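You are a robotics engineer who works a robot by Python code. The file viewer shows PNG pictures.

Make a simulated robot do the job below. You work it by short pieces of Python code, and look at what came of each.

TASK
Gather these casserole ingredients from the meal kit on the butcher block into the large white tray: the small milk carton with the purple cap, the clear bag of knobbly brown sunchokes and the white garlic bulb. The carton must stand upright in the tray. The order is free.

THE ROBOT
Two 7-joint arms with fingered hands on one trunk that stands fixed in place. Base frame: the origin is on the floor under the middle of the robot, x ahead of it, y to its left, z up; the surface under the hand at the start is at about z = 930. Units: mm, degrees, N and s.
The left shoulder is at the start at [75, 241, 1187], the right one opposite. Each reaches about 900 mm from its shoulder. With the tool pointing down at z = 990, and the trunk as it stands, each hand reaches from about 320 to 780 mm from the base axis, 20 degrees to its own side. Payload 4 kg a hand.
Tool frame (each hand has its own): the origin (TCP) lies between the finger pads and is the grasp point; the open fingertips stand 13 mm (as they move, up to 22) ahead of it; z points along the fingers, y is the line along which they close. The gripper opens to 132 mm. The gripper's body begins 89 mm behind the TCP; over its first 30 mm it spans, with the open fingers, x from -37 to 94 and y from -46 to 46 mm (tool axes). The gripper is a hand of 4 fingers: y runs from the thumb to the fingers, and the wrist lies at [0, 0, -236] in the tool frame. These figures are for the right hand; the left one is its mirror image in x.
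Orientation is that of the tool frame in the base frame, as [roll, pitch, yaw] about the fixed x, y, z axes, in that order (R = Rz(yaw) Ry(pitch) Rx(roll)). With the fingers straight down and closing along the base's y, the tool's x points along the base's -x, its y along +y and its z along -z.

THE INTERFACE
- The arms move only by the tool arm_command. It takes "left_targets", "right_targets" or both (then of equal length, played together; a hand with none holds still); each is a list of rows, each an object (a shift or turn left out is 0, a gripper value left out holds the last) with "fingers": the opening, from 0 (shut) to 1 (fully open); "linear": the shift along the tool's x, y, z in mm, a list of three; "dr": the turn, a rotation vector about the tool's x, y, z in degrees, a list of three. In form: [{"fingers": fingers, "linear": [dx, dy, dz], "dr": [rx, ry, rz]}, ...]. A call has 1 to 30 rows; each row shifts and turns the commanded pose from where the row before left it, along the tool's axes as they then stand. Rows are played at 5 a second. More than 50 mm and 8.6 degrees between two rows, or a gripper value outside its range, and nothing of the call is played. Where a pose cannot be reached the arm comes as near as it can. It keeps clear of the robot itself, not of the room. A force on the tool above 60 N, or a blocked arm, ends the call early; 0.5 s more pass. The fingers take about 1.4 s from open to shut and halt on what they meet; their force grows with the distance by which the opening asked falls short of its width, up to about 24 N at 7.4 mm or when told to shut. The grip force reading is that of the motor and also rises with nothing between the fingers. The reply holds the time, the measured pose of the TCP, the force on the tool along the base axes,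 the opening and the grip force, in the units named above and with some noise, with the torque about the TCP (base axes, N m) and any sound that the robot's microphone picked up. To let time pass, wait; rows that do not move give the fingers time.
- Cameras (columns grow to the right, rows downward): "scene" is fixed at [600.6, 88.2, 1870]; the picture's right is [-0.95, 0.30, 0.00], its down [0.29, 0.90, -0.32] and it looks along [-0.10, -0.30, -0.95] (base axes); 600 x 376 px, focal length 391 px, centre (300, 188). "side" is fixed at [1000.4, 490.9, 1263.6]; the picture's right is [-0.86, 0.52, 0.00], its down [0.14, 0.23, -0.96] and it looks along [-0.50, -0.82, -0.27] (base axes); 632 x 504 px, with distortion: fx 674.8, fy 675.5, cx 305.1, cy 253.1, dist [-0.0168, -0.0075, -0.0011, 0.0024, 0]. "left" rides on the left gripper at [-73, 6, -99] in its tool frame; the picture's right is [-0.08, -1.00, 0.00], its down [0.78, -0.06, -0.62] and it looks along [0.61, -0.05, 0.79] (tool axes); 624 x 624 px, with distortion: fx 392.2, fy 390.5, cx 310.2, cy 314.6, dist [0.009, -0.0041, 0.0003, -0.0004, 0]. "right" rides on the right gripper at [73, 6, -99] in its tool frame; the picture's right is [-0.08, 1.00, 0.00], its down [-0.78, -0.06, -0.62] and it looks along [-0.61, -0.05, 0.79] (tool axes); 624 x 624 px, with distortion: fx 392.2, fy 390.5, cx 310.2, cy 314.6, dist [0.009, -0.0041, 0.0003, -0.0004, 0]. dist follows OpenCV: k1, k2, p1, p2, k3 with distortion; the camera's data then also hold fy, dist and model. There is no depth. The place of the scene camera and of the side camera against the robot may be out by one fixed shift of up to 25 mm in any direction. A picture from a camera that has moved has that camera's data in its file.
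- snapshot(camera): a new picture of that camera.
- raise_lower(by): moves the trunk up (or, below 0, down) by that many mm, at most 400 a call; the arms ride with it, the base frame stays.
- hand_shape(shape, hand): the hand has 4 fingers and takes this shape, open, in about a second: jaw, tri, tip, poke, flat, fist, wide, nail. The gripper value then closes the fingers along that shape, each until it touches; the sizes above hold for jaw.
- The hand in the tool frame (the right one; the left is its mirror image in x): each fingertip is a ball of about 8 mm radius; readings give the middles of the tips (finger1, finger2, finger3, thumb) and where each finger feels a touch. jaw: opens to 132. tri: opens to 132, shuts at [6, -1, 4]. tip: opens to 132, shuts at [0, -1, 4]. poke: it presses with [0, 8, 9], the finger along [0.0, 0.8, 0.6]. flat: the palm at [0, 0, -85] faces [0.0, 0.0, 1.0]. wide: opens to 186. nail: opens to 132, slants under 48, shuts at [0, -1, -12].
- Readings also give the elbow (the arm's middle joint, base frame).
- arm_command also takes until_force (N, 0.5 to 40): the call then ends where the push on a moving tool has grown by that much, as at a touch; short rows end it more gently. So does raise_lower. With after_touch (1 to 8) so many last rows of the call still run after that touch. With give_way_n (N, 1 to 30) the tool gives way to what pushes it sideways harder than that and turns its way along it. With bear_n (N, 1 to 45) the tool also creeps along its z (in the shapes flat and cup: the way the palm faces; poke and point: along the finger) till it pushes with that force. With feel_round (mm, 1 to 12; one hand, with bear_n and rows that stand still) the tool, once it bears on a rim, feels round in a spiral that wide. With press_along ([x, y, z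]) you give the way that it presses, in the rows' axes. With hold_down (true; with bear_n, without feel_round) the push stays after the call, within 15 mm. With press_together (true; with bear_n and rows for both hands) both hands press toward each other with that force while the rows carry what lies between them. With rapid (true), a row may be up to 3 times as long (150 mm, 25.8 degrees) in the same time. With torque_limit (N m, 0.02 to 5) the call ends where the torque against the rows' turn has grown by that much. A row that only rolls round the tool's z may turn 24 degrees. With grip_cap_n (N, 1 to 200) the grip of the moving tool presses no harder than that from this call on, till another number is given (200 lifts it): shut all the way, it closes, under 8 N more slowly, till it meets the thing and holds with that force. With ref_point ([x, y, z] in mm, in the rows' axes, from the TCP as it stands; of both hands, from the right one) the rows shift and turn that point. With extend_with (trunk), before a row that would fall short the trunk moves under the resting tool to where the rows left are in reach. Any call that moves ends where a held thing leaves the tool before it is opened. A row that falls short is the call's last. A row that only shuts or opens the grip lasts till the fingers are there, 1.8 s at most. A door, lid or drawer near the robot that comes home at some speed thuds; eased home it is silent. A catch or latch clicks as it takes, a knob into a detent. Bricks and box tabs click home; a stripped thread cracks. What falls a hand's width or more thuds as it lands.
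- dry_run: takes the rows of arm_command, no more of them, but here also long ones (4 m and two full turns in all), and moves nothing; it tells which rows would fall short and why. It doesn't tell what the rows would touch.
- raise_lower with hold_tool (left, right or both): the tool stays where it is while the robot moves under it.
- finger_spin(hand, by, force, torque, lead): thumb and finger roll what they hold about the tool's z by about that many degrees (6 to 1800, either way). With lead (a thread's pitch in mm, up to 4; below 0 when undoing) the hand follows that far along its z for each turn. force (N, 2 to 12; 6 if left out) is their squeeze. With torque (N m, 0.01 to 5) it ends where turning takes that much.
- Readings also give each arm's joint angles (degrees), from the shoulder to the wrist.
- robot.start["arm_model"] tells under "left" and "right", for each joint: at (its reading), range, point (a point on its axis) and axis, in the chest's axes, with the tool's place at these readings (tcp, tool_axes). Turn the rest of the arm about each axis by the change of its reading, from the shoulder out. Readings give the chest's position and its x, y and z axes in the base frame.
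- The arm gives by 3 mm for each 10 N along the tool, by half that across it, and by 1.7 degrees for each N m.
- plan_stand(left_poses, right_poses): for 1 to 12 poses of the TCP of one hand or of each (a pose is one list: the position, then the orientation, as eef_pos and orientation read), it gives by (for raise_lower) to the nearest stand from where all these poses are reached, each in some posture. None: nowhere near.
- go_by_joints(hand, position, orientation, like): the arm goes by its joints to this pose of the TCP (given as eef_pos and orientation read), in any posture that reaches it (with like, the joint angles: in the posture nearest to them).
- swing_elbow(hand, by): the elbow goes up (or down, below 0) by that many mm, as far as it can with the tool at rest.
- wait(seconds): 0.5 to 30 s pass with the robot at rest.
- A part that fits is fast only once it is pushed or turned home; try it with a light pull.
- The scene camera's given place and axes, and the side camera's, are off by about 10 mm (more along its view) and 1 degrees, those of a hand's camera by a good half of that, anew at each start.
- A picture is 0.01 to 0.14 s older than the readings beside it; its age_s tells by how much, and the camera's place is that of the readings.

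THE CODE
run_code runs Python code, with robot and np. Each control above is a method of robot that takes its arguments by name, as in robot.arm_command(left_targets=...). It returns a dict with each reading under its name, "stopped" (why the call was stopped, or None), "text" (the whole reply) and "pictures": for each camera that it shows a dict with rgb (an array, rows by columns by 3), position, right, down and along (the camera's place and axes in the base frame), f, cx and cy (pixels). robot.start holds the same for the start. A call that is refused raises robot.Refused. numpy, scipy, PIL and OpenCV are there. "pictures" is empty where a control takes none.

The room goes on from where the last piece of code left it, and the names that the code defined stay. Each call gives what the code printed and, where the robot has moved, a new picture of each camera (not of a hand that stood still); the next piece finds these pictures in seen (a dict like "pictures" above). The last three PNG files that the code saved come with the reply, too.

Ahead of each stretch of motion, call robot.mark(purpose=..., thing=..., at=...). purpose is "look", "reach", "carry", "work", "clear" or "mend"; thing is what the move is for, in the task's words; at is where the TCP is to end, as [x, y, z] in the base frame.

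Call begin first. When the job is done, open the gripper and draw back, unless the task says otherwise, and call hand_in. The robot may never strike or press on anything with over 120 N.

Request:
begin()

```text
The code runs in /workdir/runs/start0.
time: 0.0
left_eef_pos: [460.0, 16.6, 1231.5]
left_orientation: [-180.0, 0.0, -180.0]
left_force: [0.3, 0.0, 0.1]
left_ft_torque: [0.02, -0.01, -0.05]
left_width: 131.9
left_grasp_force: 0.0
left_shape: jaw
left_fingertips: [[-22.2, 73.9, 4.3], [-0.4, 73.6, 4.9], [23.3, 74.7, 5.3], [-0.1, -76.0, 3.5]]
left_joint angles: [169.5, -6.4, 31.9, 85.3, -3.2, -77.7, 123.0]
left_elbow: [195.9, 188.5, 1506.1]
right_eef_pos: [455.9, -424.4, 1224.0]
right_orientation: [-179.8, 0.0, 180.0]
right_force: [-0.3, -0.1, 0.1]
right_ft_torque: [0.0, -0.02, 0.0]
right_width: 132.0
right_grasp_force: 0.1
right_shape: jaw
right_fingertips: [[22.7, 73.7, 4.7], [-0.7, 74.6, 4.7], [-22.8, 74.0, 5.1], [-0.3, -75.0, 4.0]]
right_joint angles: [169.6, -1.3, -33.4, 92.0, 10.1, -75.4, -124.7]
right_elbow: [192.9, -249.5, 1509.3]
trunk travel left (down, up): [-200.0, 151.0]
chest position: [55.9, -0.7, 1188.1]
chest axes: [[0.9952, 0.0, -0.0977], [0.0, 1.0, 0.0], [0.0977, 0.0, 0.9952]]
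at 0 s; pictures: scene, right, left, side
```

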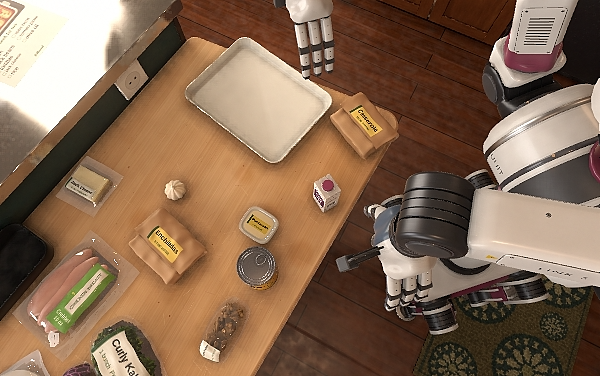

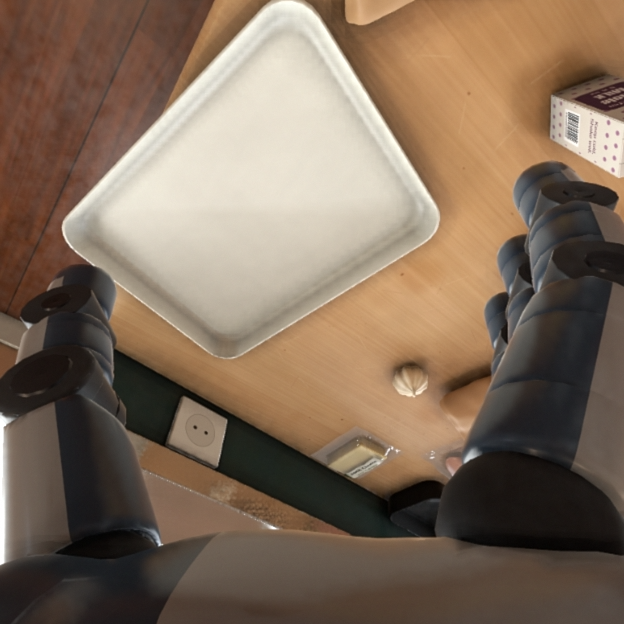

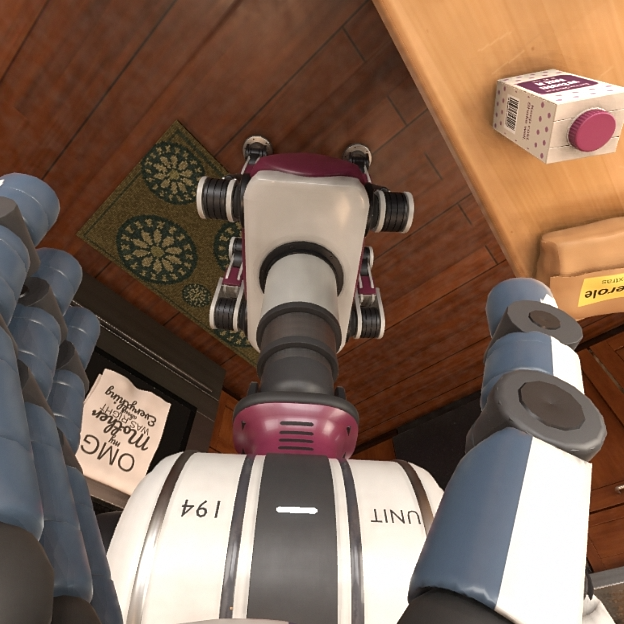

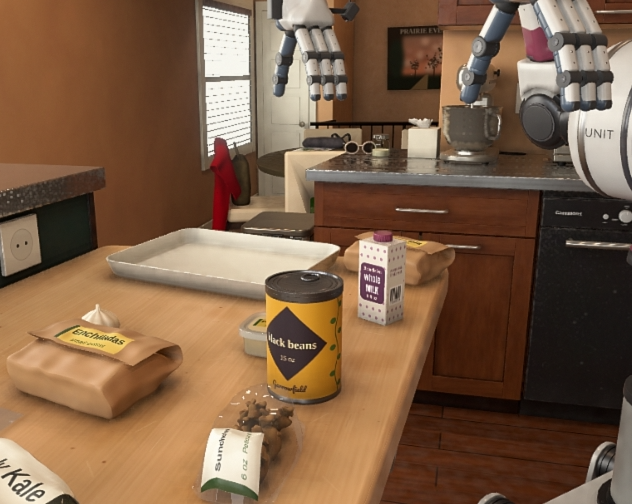

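```python
import cv2, pickle
from PIL import Image
S=robot.start
print(S.keys())
for k,v in S['pictures'].items():
    print(k,{a:(b if a!='rgb' else b.shape) for a,b in v.items()})
print(S['arm_model'])
def up(img,box,s,name):
    x0,y0,x1,y1=box
    im=cv2.resize(np.ascontiguousarray(img[y0:y1,x0:x1]),None,fx=s,fy=s,interpolation=cv2.INTER_CUBIC)
    Image.fromarray(im).save(name)
P0=S['pictures']
up(P0['scene']['rgb'],(0,0,420,376),3,'a.png')
up(P0['side']['rgb'],(0,200,480,504),3,'b.png')
```

```text
dict_keys(['stopped', 'text', 'time', 'left_eef_pos', 'left_orientation', 'left_force', 'left_ft_torque', 'left_width', 'left_grasp_force', 'left_shape', 'left_fingertips', 'left_joint angles', 'left_elbow', 'right_eef_pos', 'right_orientation', 'right_force', 'right_ft_torque', 'right_width', 'right_grasp_force', 'right_shape', 'right_fingertips', 'right_joint angles', 'right_elbow', 'trunk travel left (down, up)', 'chest position', 'chest axes', 'pictures', 'arm_model'])
scene {'position': array([ 600.6,   88.2, 1870. ]), 'right': array([-0.953 ,  0.3029,  0.    ]), 'down': array([ 0.2871,  0.9034, -0.3186]), 'along': array([-0.0965, -0.3036, -0.9479]), 'f': 391.3, 'cx': 300.0, 'cy': 188.0, 'age_s': 0.037, 'rgb': (376, 600, 3)}
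right {'position': array([ 383.1, -418.1, 1320.9]), 'right': array([ 7.81e-02,  9.97e-01, -5.00e-04]), 'down': array([ 0.7845, -0.0612,  0.617 ]), 'along': array([ 0.6151, -0.0485, -0.787 ]), 'f': 392.2, 'cx': 310.2, 'cy': 314.6, 'fy': 390.5, 'dist': array([ 0.009 , -0.0041,  0.0003, -0.0004,  0.    ]), 'model': 'radial', 'age_s': 0.041, 'rgb': (624, 624, 3)}
left {'position': array([ 532.7,   21.2, 1330.6]), 'right': array([ 7.830e-02, -9.969e-01, -2.000e-04]), 'down': array([-0.785 , -0.0617,  0.6164]), 'along': array([-0.6145, -0.0481, -0.7875]), 'f': 392.2, 'cx': 310.2, 'cy': 314.6, 'fy': 390.5, 'dist': array([ 0.009 , -0.0041,  0.0003, -0.0004,  0.    ]), 'model': 'radial', 'age_s': 0.046, 'rgb': (624, 624, 3)}
side {'position': array([1000.4,  490.9, 1263.6]), 'right': array([-0.8571,  0.5151,  0.    ]), 'down': array([ 0.1399,  0.2328, -0.9624]), 'along': array([-0.4957, -0.8249, -0.2716]), 'f': 674.8, 'cx': 305.1, 'cy': 253.1, 'fy': 675.5, 'dist': array([-0.0168, -0.0075, -0.0011,  0.0024,  0.    ]), 'model': 'radial', 'age_s': 0.024, 'rgb': (504, 632, 3)}
{'left': {'at': [169.52, -6.44, 31.91, 85.33, -3.22, -77.68, 123.04], 'range': [[-66.0, 170.0], [-23.0, 147.0], [-147.0, 147.0], [2.0, 144.0], [-164.0, 164.0], [-115.0, 115.0], [-172.0, 172.0]], 'point': [[20.0, 170.2, 0.0], [20.0, 241.2, 0.0], [38.6, 229.6, 100.6], [107.1, 186.7, 328.9], [195.3, 130.6, 345.6], [375.3, 15.9, 317.1], [380.7, 15.9, 262.4]], 'axis': [[0.0, -1.0, 0.0], [-0.9833, 0.0, 0.1818], [-0.1807, 0.1122, -0.9771], [0.5371, 0.8435, -0.0025], [-0.8359, 0.5327, 0.1323], [-0.5426, -0.8383, -0.0532], [-0.0977, 0.0001, 0.9952]], 'slides': [False, False, False, False, False, False, False], 'tcp': [398.4, 15.8, 81.9], 'tool_axes': [[-0.9952, 0.0, -0.0977], [0.0, 1.0, -0.0001], [0.0977, -0.0001, -0.9952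]]}, 'right': {'at': [169.6, -1.34, -33.43, 92.0, 10.11, -75.41, -124.68], 'range': [[-66.0, 170.0], [-23.0, 147.0], [-147.0, 147.0], [2.0, 144.0], [-164.0, 164.0], [-115.0, 115.0], [-172.0, 172.0]], 'point': [[20.0, -170.2, 0.0], [20.0, -241.2, 0.0], [38.6, -238.8, 101.2], [107.0, -249.9, 333.3], [196.1, -305.7, 345.5], [372.0, -424.4, 308.4], [377.4, -424.5, 253.7]], 'axis': [[0.0, -1.0, 0.0], [0.9836, 0.0, -0.1806], [0.1805, 0.0234, 0.9833], [0.5383, 0.8343, -0.1187], [0.8164, -0.5512, -0.1723], [-0.5667, -0.8221, -0.0549], [0.0978, -0.001, -0.9952]], 'slides': [False, False, False, False, False, False, False], 'tcp': [395.1, -424.7, 73.2], 'tool_axes': [[-0.9952, 0.0005, -0.0978], [0.0005, 1.0, -0.0009], [0.0978, -0.001, -0.9952]]}}
at 0 s; pictures: a.png, b.png
```

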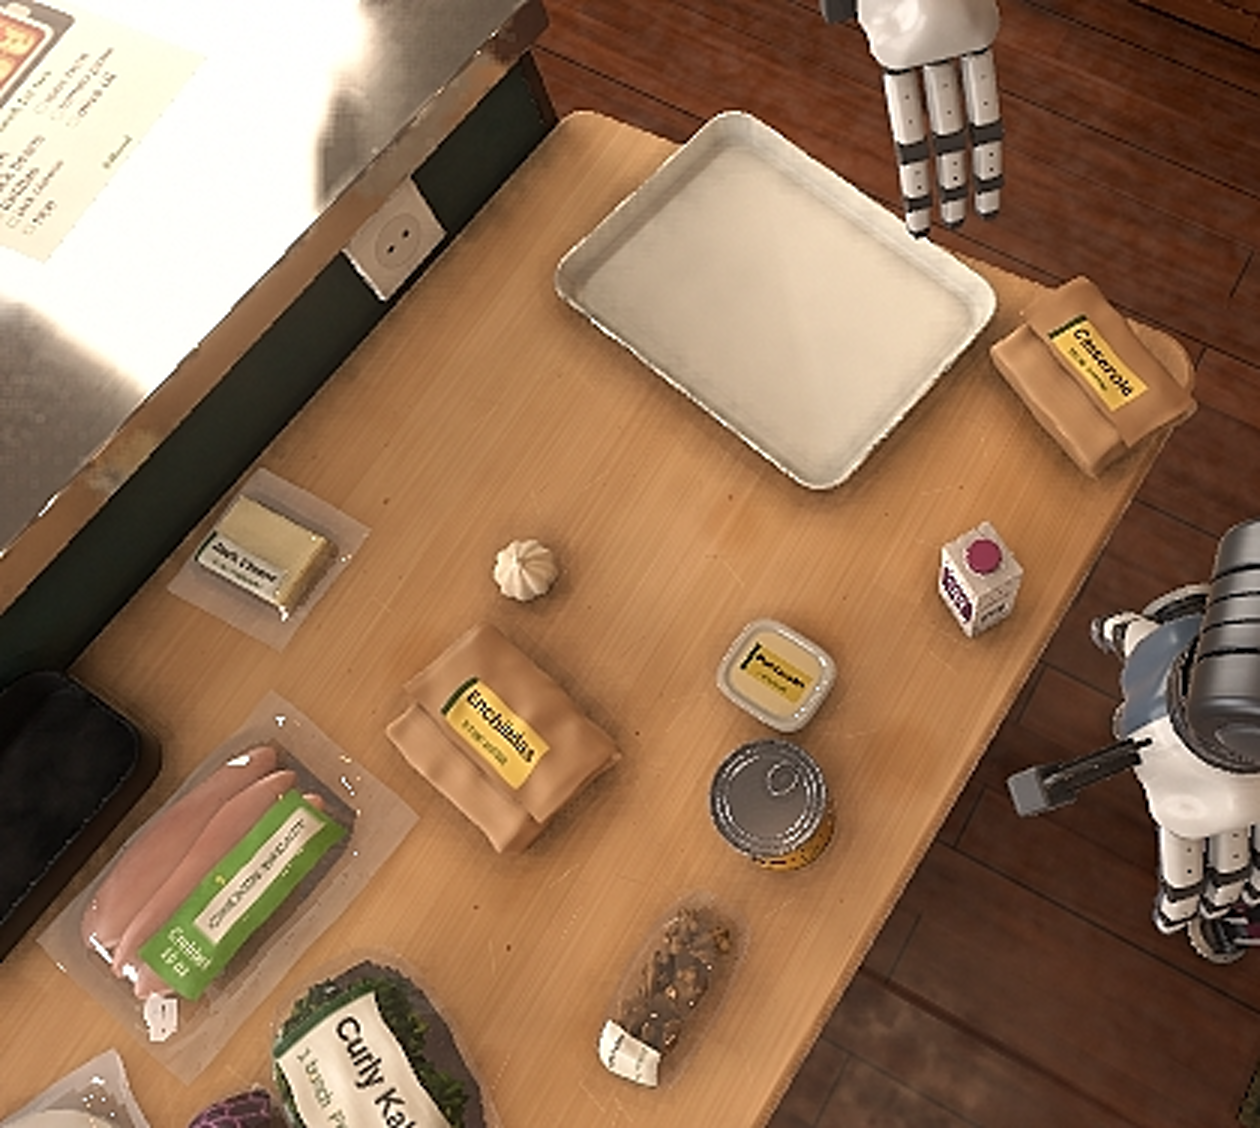

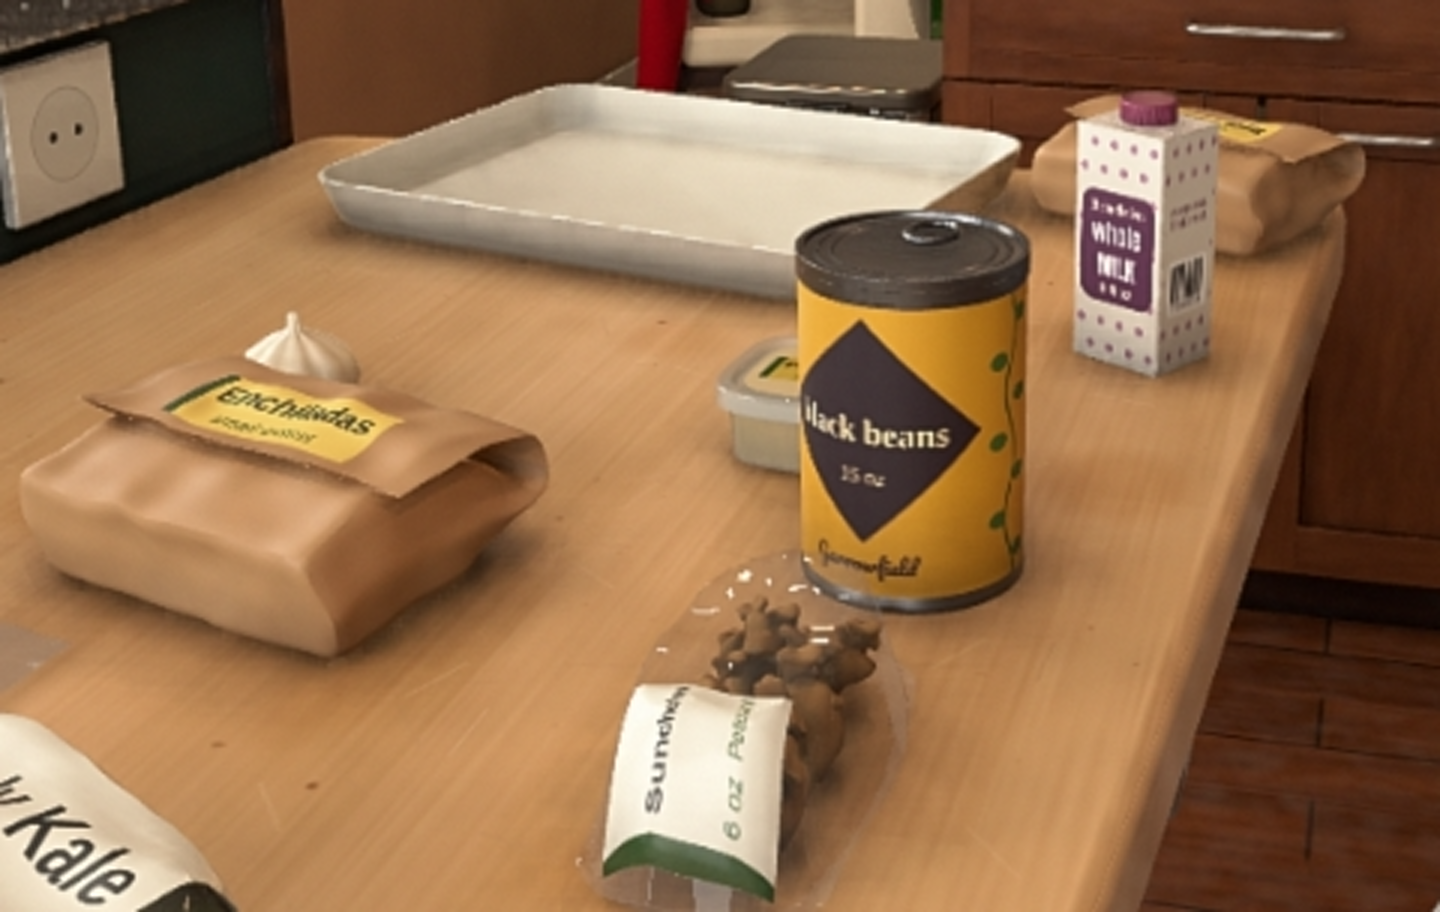

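```python
from scipy.spatial.transform import Rotation as Rot
def ray(c,u,v):
    fx=c['f'];fy=c.get('fy',fx)
    if 'dist' in c:
        K=np.array([[fx,0,c['cx']],[0,fy,c['cy']],[0,0,1]])
        p=cv2.undistortPoints(np.array([[[u,v]]],float),K,np.array(c['dist'],float))[0,0]
    else: p=((u-c['cx'])/fx,(v-c['cy'])/fy)
    d=p[0]*np.array(c['right'])+p[1]*np.array(c['down'])+np.array(c['along'])
    return np.array(c['position'],float),d/np.linalg.norm(d)
def onz(c,u,v,z):
    o,d=ray(c,u,v);return o+d*(z-o[2])/d[2]
def proj(c,P):
    P=np.atleast_2d(np.array(P,float))-np.array(c['position'])
    X=np.c_[P@c['right'],P@c['down'],P@c['along']]
    fx=c['f'];fy=c.get('fy',fx)
    K=np.array([[fx,0,c['cx']],[0,fy,c['cy']],[0,0,1]])
    return cv2.projectPoints(X,np.zeros(3),np.zeros(3),K,np.array(c.get('dist',np.zeros(5)),float))[0][:,0]
def tri(obs):
    A=np.zeros((3,3));b=np.zeros(3);rs=[]
    for c,u,v in obs:
        o,d=ray(c,u,v);M=np.eye(3)-np.outer(d,d);A+=M;b+=M@o;rs.append((o,M))
    p=np.linalg.solve(A,b)
    return p.round(1),[round(float(np.linalg.norm(M@(p-o))),1) for o,M in rs]
def grid(img,box,s,name,step=10,pts=None):
    x0,y0,x1,y1=box
    im=cv2.resize(np.ascontiguousarray(img[y0:y1,x0:x1]),None,fx=s,fy=s,interpolation=cv2.INTER_CUBIC)
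    for x in range((x0//step+1)*step,x1,step):
        X=int((x-x0+.5)*s);cv2.line(im,(X,0),(X,8),(0,255,0),1);cv2.putText(im,str(x),(X-12,20),0,.38,(0,255,0),1)
    for y in range((y0//step+1)*step,y1,step):
        Y=int((y-y0+.5)*s);cv2.line(im,(0,Y),(8,Y),(0,255,0),1);cv2.putText(im,str(y),(10,Y+4),0,.38,(0,255,0),1)
    if pts is not None:
        for u,v in pts: cv2.circle(im,(int((u-x0+.5)*s),int((v-y0+.5)*s)),3,(255,0,0),-1)
    if name: Image.fromarray(im).save(name)
    return im
grid(P0['left']['rgb'],(464,50,624,210),6,'a.png')
grid(P0['right']['rgb'],(0,0,624,480),2,'b.png',step=50)
i1=grid(P0['scene']['rgb'],(290,160,360,230),8,None)
i2=grid(P0['side']['rgb'],(335,222,447,334),5,None)
Image.fromarray(np.hstack([i1,i2])).save('c.png')
```

```text
at 0 s; pictures: a.png, b.png, c.png
```

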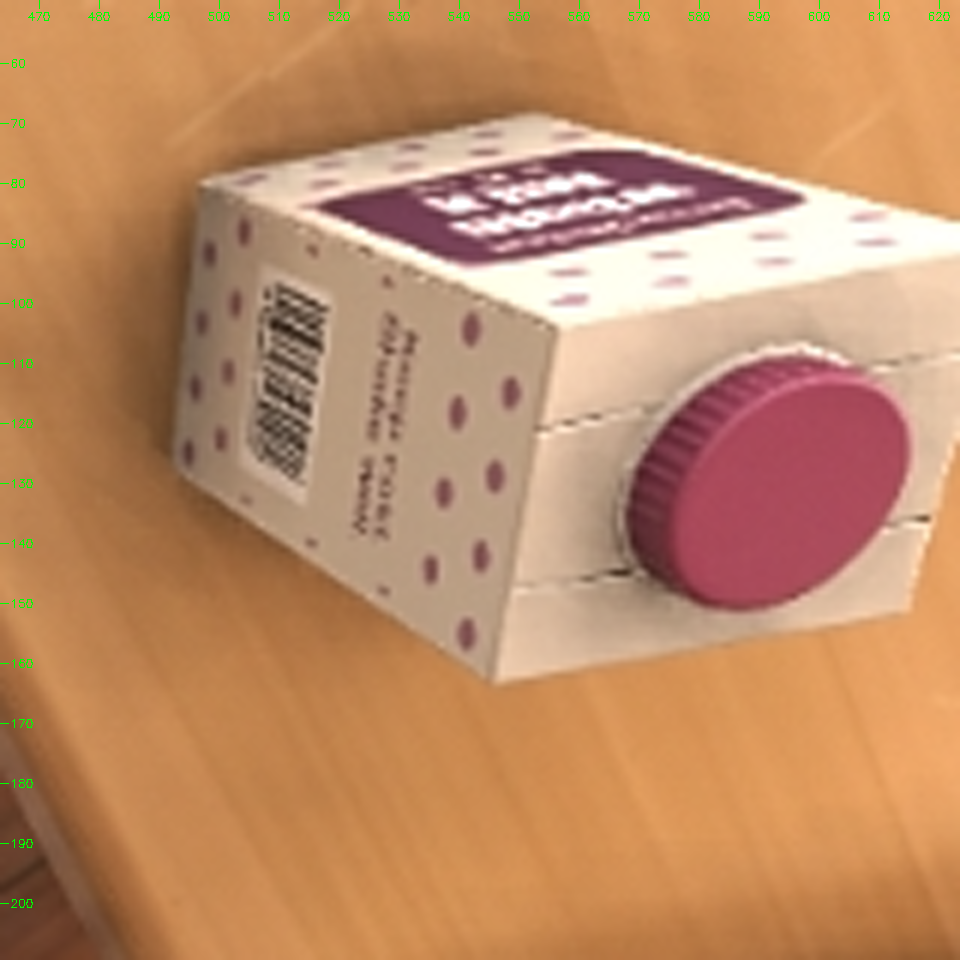

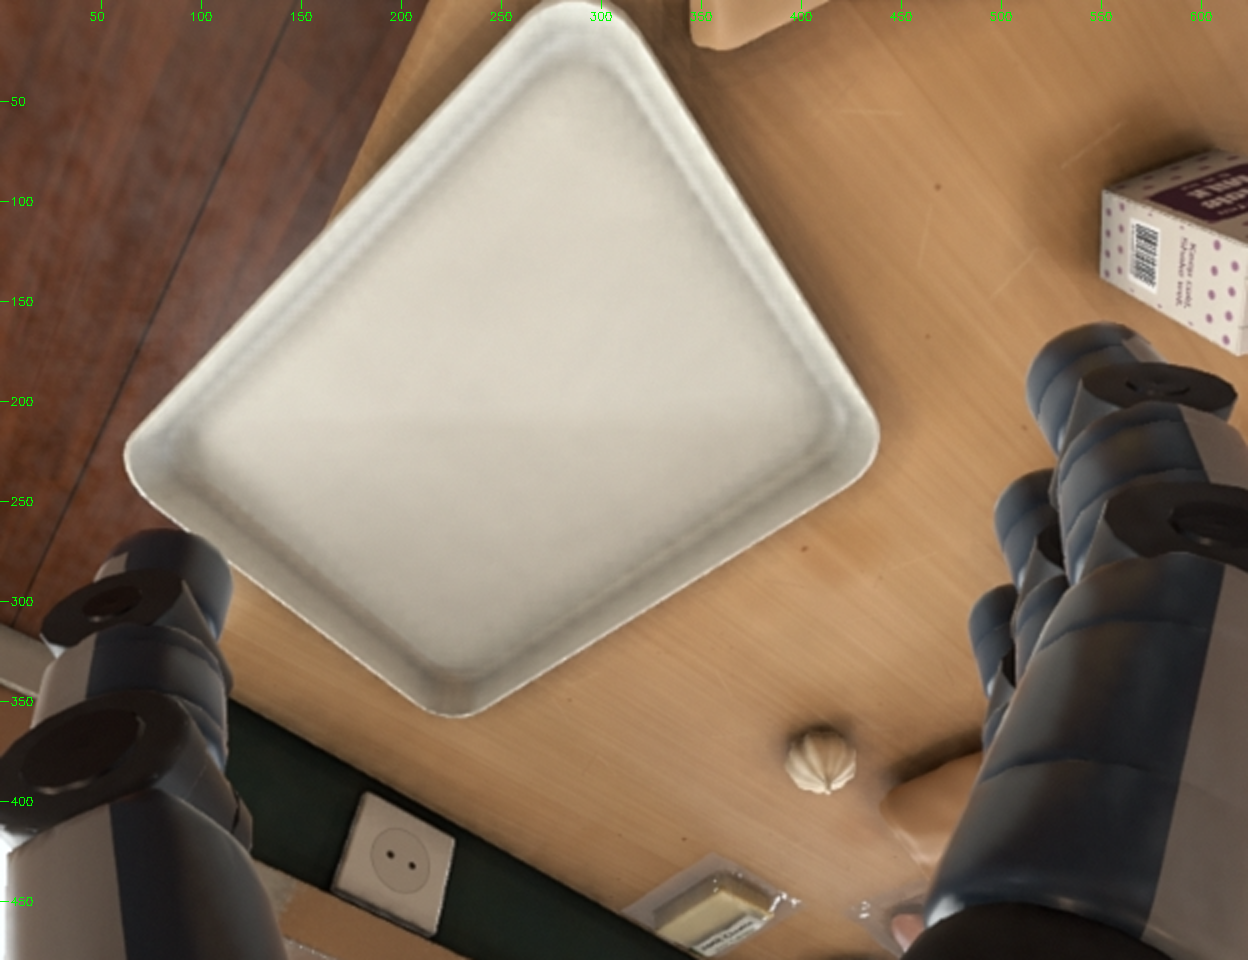

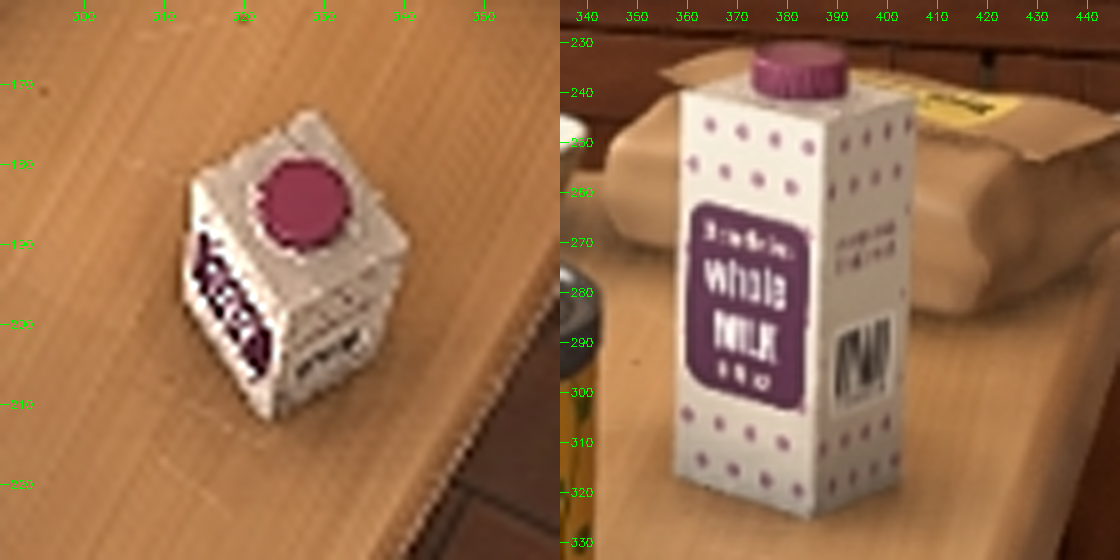

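```python
sc,sd,L0,R0=P0['scene'],P0['side'],P0['left'],P0['right']
pts={
'A_top':[(sc,325.3,198),(sd,387.7,245.3),(L0,556.3,104)],
'A_bot':[(sc,323.2,211.8),(sd,385,325),(L0,496.3,79.8)],
'B_top':[(sc,313.6,182.3),(sd,358.8,240),(R0,620,177)],
'B_bot':[(sc,312.5,195.5),(sd,357.8,316.2),(L0,553.5,68.2),(R0,549.5,138)],
'C_top':[(sc,340,189.5),(sd,405.3,240.5),(L0,545.8,163.3)],
'C_bot':[(sd,402.7,318),(L0,492,127.5),(R0,604,74)],
'D_top':[(sc,328,173.5),(L0,615,151)],
'cap':[(sc,327.3,184.3),(sd,382.7,231.7),(L0,595.5,130.5)],
'garlic_tip':[(sc,175,188.3),(sd,97.5,304),(R0,413.5,396)],
'knot':[(sc,243,165.3),(sd,220,307),(R0,402,273.7)],
}
for k,o in pts.items(): print(k,tri(o))
print('L-R',tri(pts['B_bot'][2:]),tri(pts['C_bot'][1:]))
i1=grid(P0['scene']['rgb'],(155,170,195,210),12,None)
i2=grid(P0['side']['rgb'],(70,290,130,350),8,None)
i3=grid(P0['right']['rgb'],(380,350,440,410),8,None)
Image.fromarray(np.hstack([i1,i2,i3])).save('a.png')
i1=grid(P0['scene']['rgb'],(180,285,270,375),8,None)
i2=grid(P0['side']['rgb'],(180,360,324,504),5,None)
Image.fromarray(np.hstack([i1,i2])).save('b.png')
```

```text
A_top (array([ 487.5, -143. , 1044.9]), [18.0, 10.8, 8.6])
A_bot (array([ 488. , -141.1,  940.3]), [19.2, 11.4, 8.7])
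B_top (array([ 493.8, -195.9, 1036.1]), [17.4, 11.7, 7.1])
B_bot (array([ 497. , -195.1,  929.7]), [19.3, 9.8, 11.2, 6.9])
C_top (array([ 449.9, -153.8, 1043.2]), [18.8, 11.5, 8.5])
C_bot (array([ 452.1, -165.4,  927.5]), [7.1, 8.5, 5.9])
D_top (array([ 461.7, -184.6, 1060.8]), [12.4, 12.4])
cap (array([ 475.3, -169.5, 1055. ]), [18.8, 10.9, 9.0])
garlic_tip (array([ 809. , -304.7,  970.5]), [15.9, 12.8, 6.2])
knot (array([ 636. , -327. ,  929.8]), [13.4, 11.3, 3.2])
L-R (array([ 503.7, -197.3,  917.6]), [3.8, 3.8]) (array([ 452.2, -162.9,  913.8]), [2.4, 2.4])
at 0 s; pictures: a.png, b.png
```

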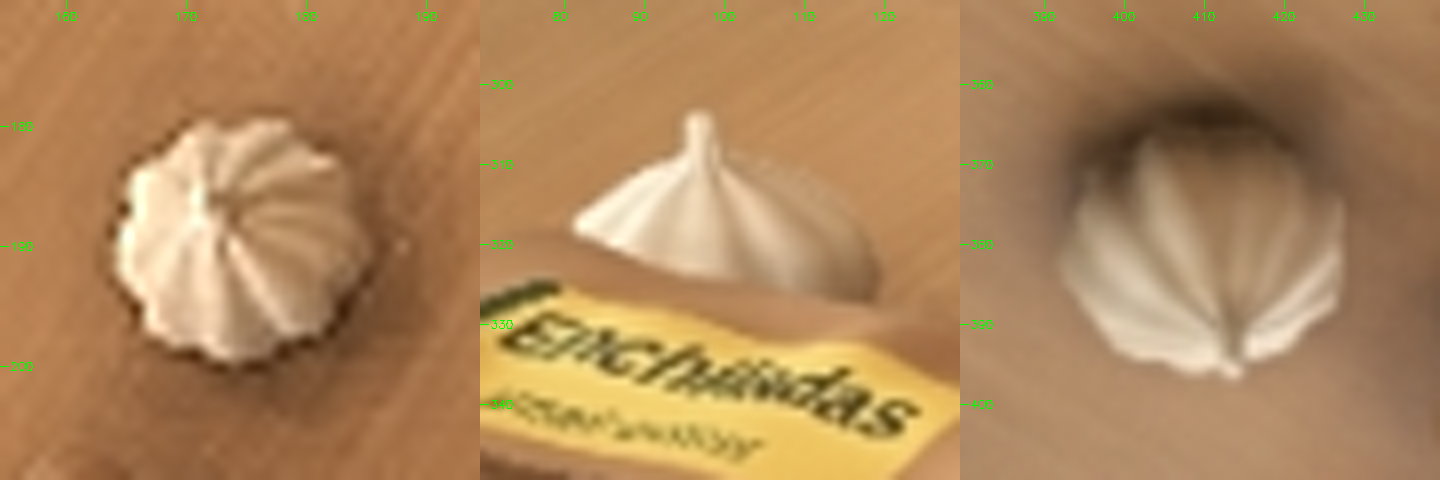

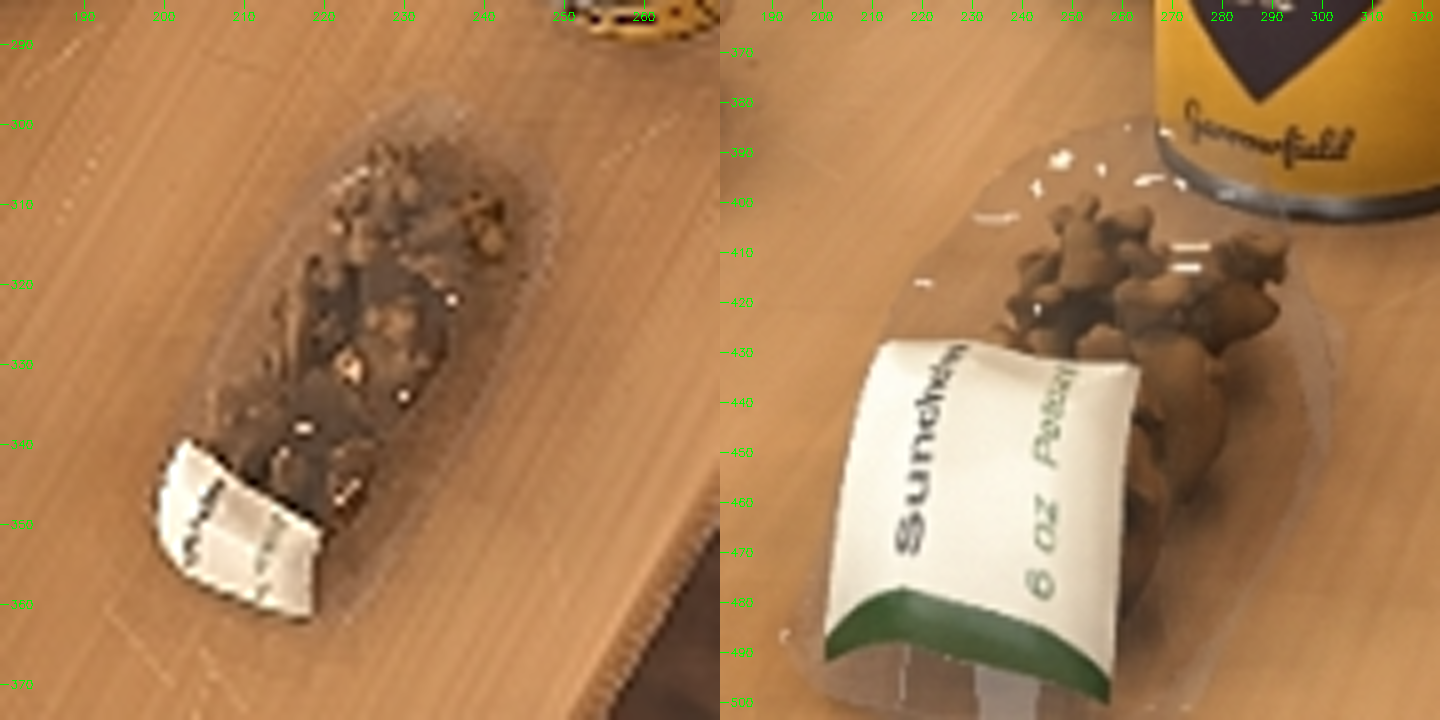

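```python
def Rm(o): return Rot.from_euler('xyz',o,degrees=True).as_matrix()
def tips(r,h):
    return np.array(r[h+'_eef_pos'])+np.array(r[h+'_fingertips'])@Rm(r[h+'_orientation']).T
TL,TR=tips(S,'left'),tips(S,'right')
print(TL,TR,proj(sc,TR),proj(sc,TL),proj(sd,TR),proj(sd,TL))
i1=grid(sc['rgb'],(280,30,350,100),8,None,pts=proj(sc,TR))
i2=grid(sc['rgb'],(370,260,440,330),8,None,pts=proj(sc,TL))
Image.fromarray(np.hstack([i1,i2])).save('a.png')
i1=grid(sd['rgb'],(260,40,360,120),6,None,pts=proj(sd,TR))
i2=grid(sd['rgb'],(450,50,630,130),6,None,pts=proj(sd,TL))
Image.fromarray(np.hstack([i1,i2])).save('b.png')
i1=grid(R0['rgb'],(0,140,624,400),2,None,step=50,pts=proj(R0,TR))
i2=grid(L0['rgb'],(0,140,624,400),2,None,step=50,pts=proj(L0,TL))
Image.fromarray(np.vstack([i1,i2])).save('c.png')
```

```text
[[ 482.2   90.5 1227.2]
 [ 460.4   90.2 1226.6]
 [ 436.7   91.3 1226.2]
 [ 460.1  -59.4 1228. ]] [[ 433.2        -350.71685507 1219.04276762]
 [ 456.6        -349.81686055 1219.03962604]
 [ 478.7        -350.41825316 1218.64172287]
 [ 456.2        -499.41350568 1220.26182323]] [[313.57219467  66.90986679]
 [302.33404852  70.36726745]
 [291.43499763  73.16749265]
 [280.45248412  11.13972954]] [[371.64893257 297.10379386]
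 [384.32690489 292.63716563]
 [398.35854905 288.68947399]
 [352.32917084 206.10742026]] [[341.15003309  94.12345594]
 [328.04594683  94.53739299]
 [314.82739121  95.18316613]
 [278.38364482  90.22153284]] [[573.9434169  105.30417314]
 [589.47444471 105.23328921]
 [607.10269056 104.9657193 ]
 [470.95294839  96.58757305]]
at 0 s; pictures: a.png, b.png, c.png
```

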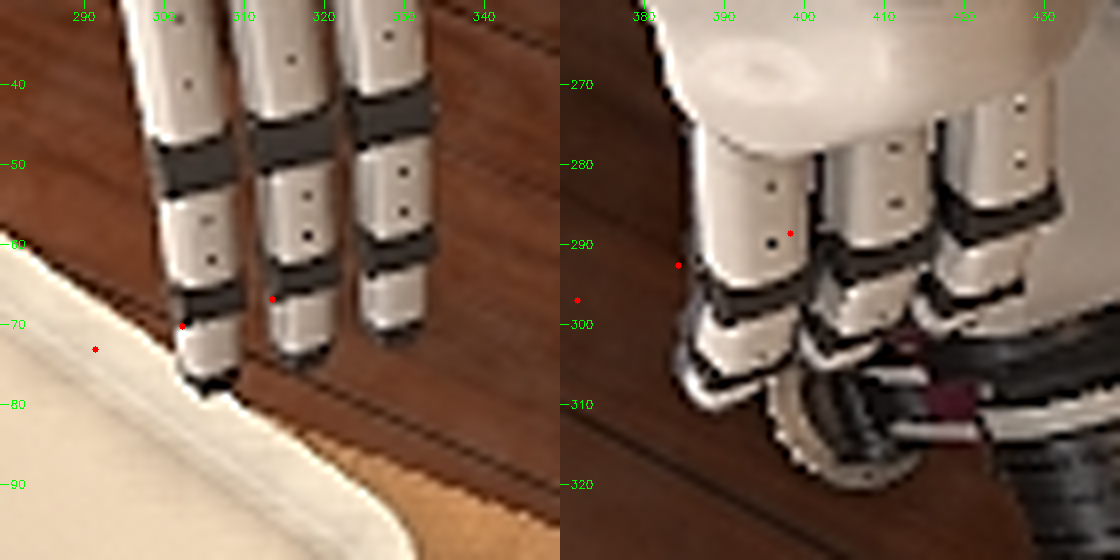

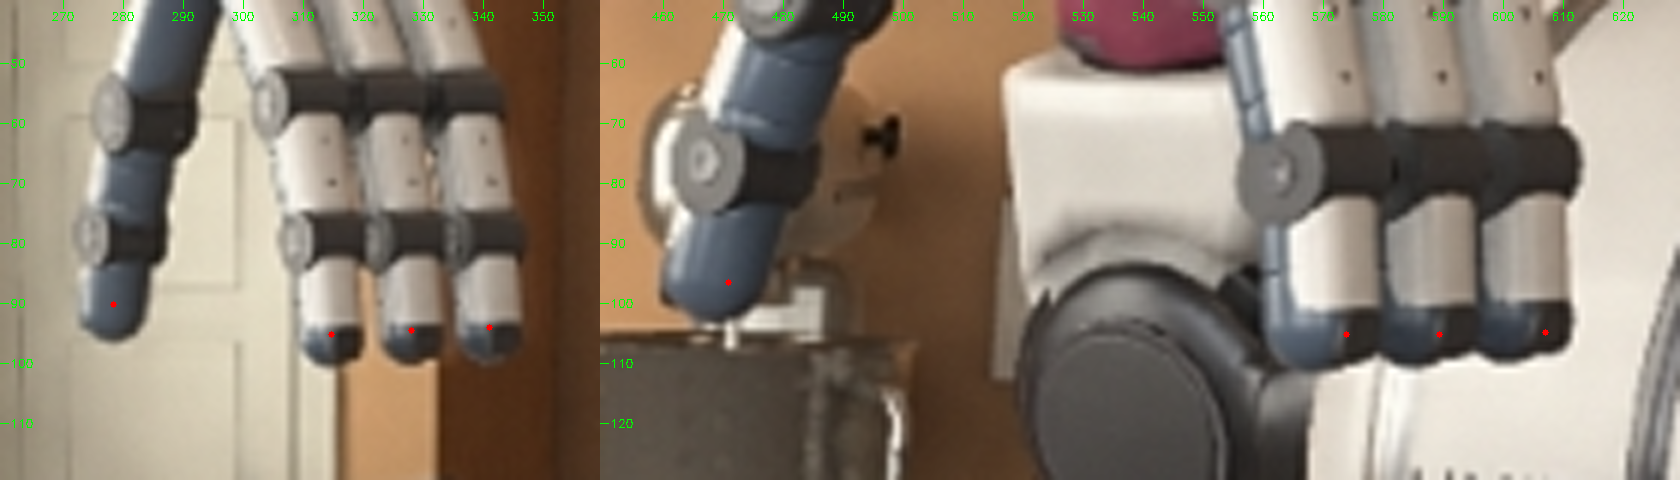

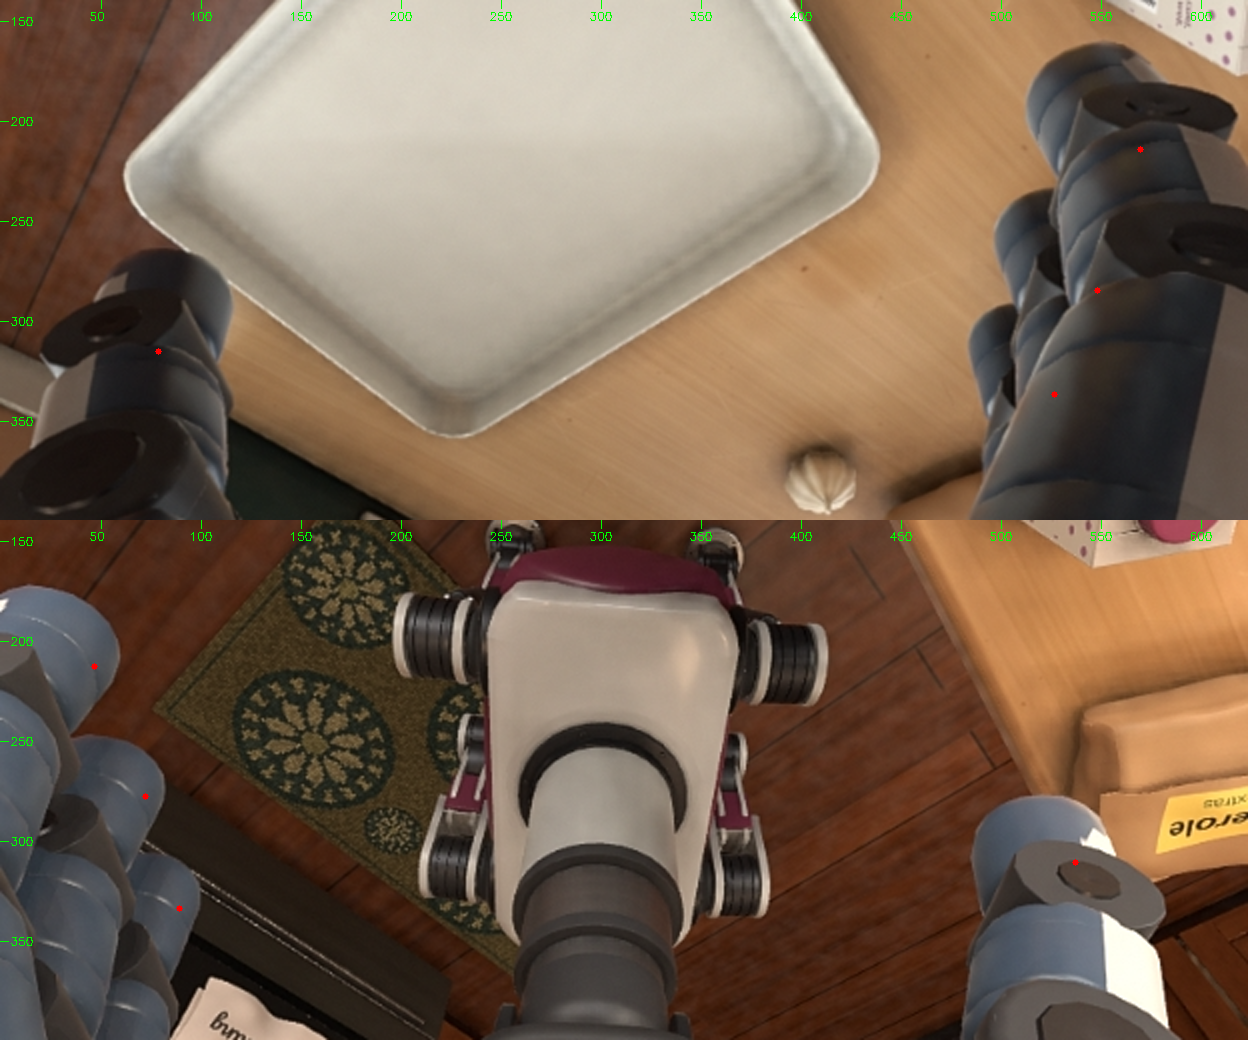

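```python
from scipy.optimize import least_squares
def adj(c,d):
    # d: shift (camera axes, mm), rot (camera axes, deg)
    A=np.array([c['right'],c['down'],c['along']],float).T
    U,_,V=np.linalg.svd(A);A=U@V
    B=A@Rot.from_rotvec(np.radians(d[3:6])).as_matrix()
    e=dict(c);e['position']=np.array(c['position'])+A@d[:3];e['right'],e['down'],e['along']=B.T
    return e
cams={'sc':(sc,0),'sd':(sd,1),'L0':(L0,2),'R0':(R0,3)}
obs={
'A_top':[('sc',325.3,198),('sd',387.7,245.3),('L0',556.3,104)],
'A_bot':[('sc',323.2,211.8),('sd',385,325),('L0',496.3,79.8)],
'B_top':[('sc',313.6,182.3),('sd',358.8,240),('R0',620,177)],
'B_bot':[('sc',312.5,195.5),('sd',357.8,316.2),('L0',553.5,68.2),('R0',549.5,138)],
'C_top':[('sc',340,189.5),('sd',405.3,240.5),('L0',545.8,163.3)],
'C_bot':[('sd',402.7,318),('L0',492,127.5)],
'D_top':[('sc',328,173.5),('L0',615,151)],
'cap':[('sc',327.3,184.8),('sd',382.7,231.7),('L0',595.5,130.5)],
'garlic_tip':[('sc',171,184.5),('sd',96.8,303.5),('R0',413.5,396)],
'knot':[('sc',243,165.3),('sd',220,307),('R0',402,273.7)],
'h1':[('sc',130,82.4),('sd',17.2,245.4),('R0',205.5,432.5)],
'h2':[('sc',135,77.7),('sd',25.8,242.5),('R0',195,427)],
'lab1':[('sc',202.6,339.3),('sd',212,428)],
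'lab2':[('sc',219.7,351.3),('sd',263.5,433)],
'lab3':[('sc',218.3,361.5),('sd',257.5,500)],
'knot2':[('sc',169.3,315.3),('sd',103.5,461.7)],
}
fixed=[('sc',TR[2],305.7,74.7,1),('sc',TR[1],317,71.5,1),('sc',TR[0],328.5,68.5,1),
('sc',TL[0],389.5,305,2),('sc',TL[1],403.5,300,2),('sc',TL[2],418,296,2),
('sd',TR[2],314.5,95.5,1),('sd',TR[1],328,95,1),('sd',TR[0],341,94.8,1),('sd',TR[3],278.3,91,1),
('sd',TL[0],571,104,1),('sd',TL[1],586.5,103.5,1),('sd',TL[2],604,102.5,1),('sd',TL[3],468.5,95,1),
('R0',TR[0],548,192,4),('R0',TR[1],526,261,4),('R0',TR[2],509,315,4),('R0',TR[3],87,291,4),
('L0',TL[0],24,205,4),('L0',TL[1],52,274,4),('L0',TL[2],73,329,4),('L0',TL[3],514,303,4)]
plane=['A_bot','B_bot','C_bot','knot','knot2']
def BA():
    names=list(obs)
    x0=np.r_[np.zeros(24),930,np.concatenate([tri([(cams[c][0],u,v) for c,u,v in obs[n]])[0] for n in names])]
    def res(x):
        C={k:adj(c,x[6*i:6*i+6]) for k,(c,i) in cams.items()}
        r=[]
        for i in range(4):
            r+=list(x[6*i:6*i+3]/(18 if i<2 else 6))+list(x[6*i+3:6*i+6]/(1 if i<2 else .6))
        for j,n in enumerate(names):
            p=x[25+3*j:28+3*j]
            for c,u,v in obs[n]: r+=list((proj(C[c],p)[0]-(u,v))/(0.7 if c in('sc','sd') else 1.2))
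            if n in plane: r.append((p[2]-x[24])/0.7)
        for c,p,u,v,s in fixed: r+=list((proj(C[c],p)[0]-(u,v))/s)
        return np.array(r)
    o=least_squares(res,x0,loss='soft_l1')
    x=o.x
    return x[:24].reshape(4,6),x[24],{n:x[25+3*j:28+3*j] for j,n in enumerate(names)},o.fun
D,zt,PT,f=BA()
np.set_printoptions(suppress=True,precision=1,linewidth=150)
print(D,zt,np.sqrt((f**2).mean()),np.abs(f).max())
for n in PT: print(n,PT[n])
```

```text
[[-25.2   0.2  17.1   0.5  -0.   -0.6]
 [ -4.6   6.6  -8.9   0.3   0.2   0.1]
 [  6.7   1.1  -1.1  -0.5   0.    0.2]
 [  3.3   6.9  -7.5  -0.6  -0.5   0.1]] 933.335645399239 0.3908194568375676 1.402092835684769
A_top [ 492.7 -153.1 1041.3]
A_bot [ 492.3 -153.5  933.4]
B_top [ 505.  -197.7 1040. ]
B_bot [ 504.2 -199.5  933.4]
C_top [ 454.9 -164.  1040.2]
C_bot [ 454.4 -163.8  933.1]
D_top [ 467.9 -205.9 1044.3]
cap [ 481.  -179.4 1052.3]
garlic_tip [ 822.  -311.2  976.7]
knot [ 647.8 -329.3  933.3]
h1 [ 867.1 -613.   989.1]
h2 [ 852.4 -624.2  989.2]
lab1 [823.5  46.5 981. ]
lab2 [794.2  79.5 984.2]
lab3 [810.3  98.4 941. ]
knot2 [894.7 -26.3 933.5]
at 0 s; pictures: none, as the robot has not moved
```

```python
SC,SD=adj(sc,D[0]),adj(sd,D[1]);RC0=adj(R0,D[3]);LC0=adj(L0,D[2])
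def ortho(c,z,xr,yr,s,name=None,step=50):
    xs=np.arange(xr[1],xr[0],-1/s);ys=np.arange(yr[1],yr[0],-1/s)
    X,Y=np.meshgrid(xs,ys,indexing='ij')
    uv=proj(c,np.c_[X.ravel(),Y.ravel(),np.full(X.size,z)]).reshape(len(xs),len(ys),2).astype(np.float32)
    im=cv2.remap(np.ascontiguousarray(c['rgb']),uv[...,0],uv[...,1],cv2.INTER_CUBIC)
    ov=im.copy()
    for x in range(int(np.ceil(xr[0]/step))*step,int(xr[1]),step):
        r=int((xr[1]-x)*s);cv2.line(ov,(0,r),(im.shape[1],r),(0,255,0),1);cv2.putText(im,str(x),(0,r-2),0,.4,(0,0,255),1)
    for y in range(int(np.ceil(yr[0]/step))*step,int(yr[1]),step):
        r=int((yr[1]-y)*s);cv2.line(ov,(r,0),(r,im.shape[0]),(0,255,0),1);cv2.putText(im,str(y),(r+2,12),0,.4,(0,0,255),1)
    im=cv2.addWeighted(im,.75,ov,.25,0)
    if name: Image.fromarray(im).save(name)
    return im
ortho(SC,960,(250,1100),(-800,250),1.3,'a.png')
print('garlic',tri([(SC,174.5,189.5),(RC0,410,381)]))
print('tray far-left corner',tri([(SC,185.5,93.5),(SD,106.5,259.5),(RC0,228,358)]))
print('can top',tri([(SC,256.3,266.7),(SD,304.5,282)]))
print('ench',tri([(SC,167,284),(SD,111,418)]))
ortho(SC,965,(680,900),(-80,150),4,'b.png',step=20)
```

```text
garlic (array([ 823.2, -309.8,  948.4]), [0.3, 0.3])
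tray far-left corner (array([ 742.3, -557.5,  961.9]), [1.8, 1.2, 1.1])
can top (array([ 674.5,  -54.5, 1050.6]), [0.8, 0.8])
ench (array([877.1, -90.1, 941.8]), [7.7, 7.7])
at 0 s; pictures: a.png, b.png
```

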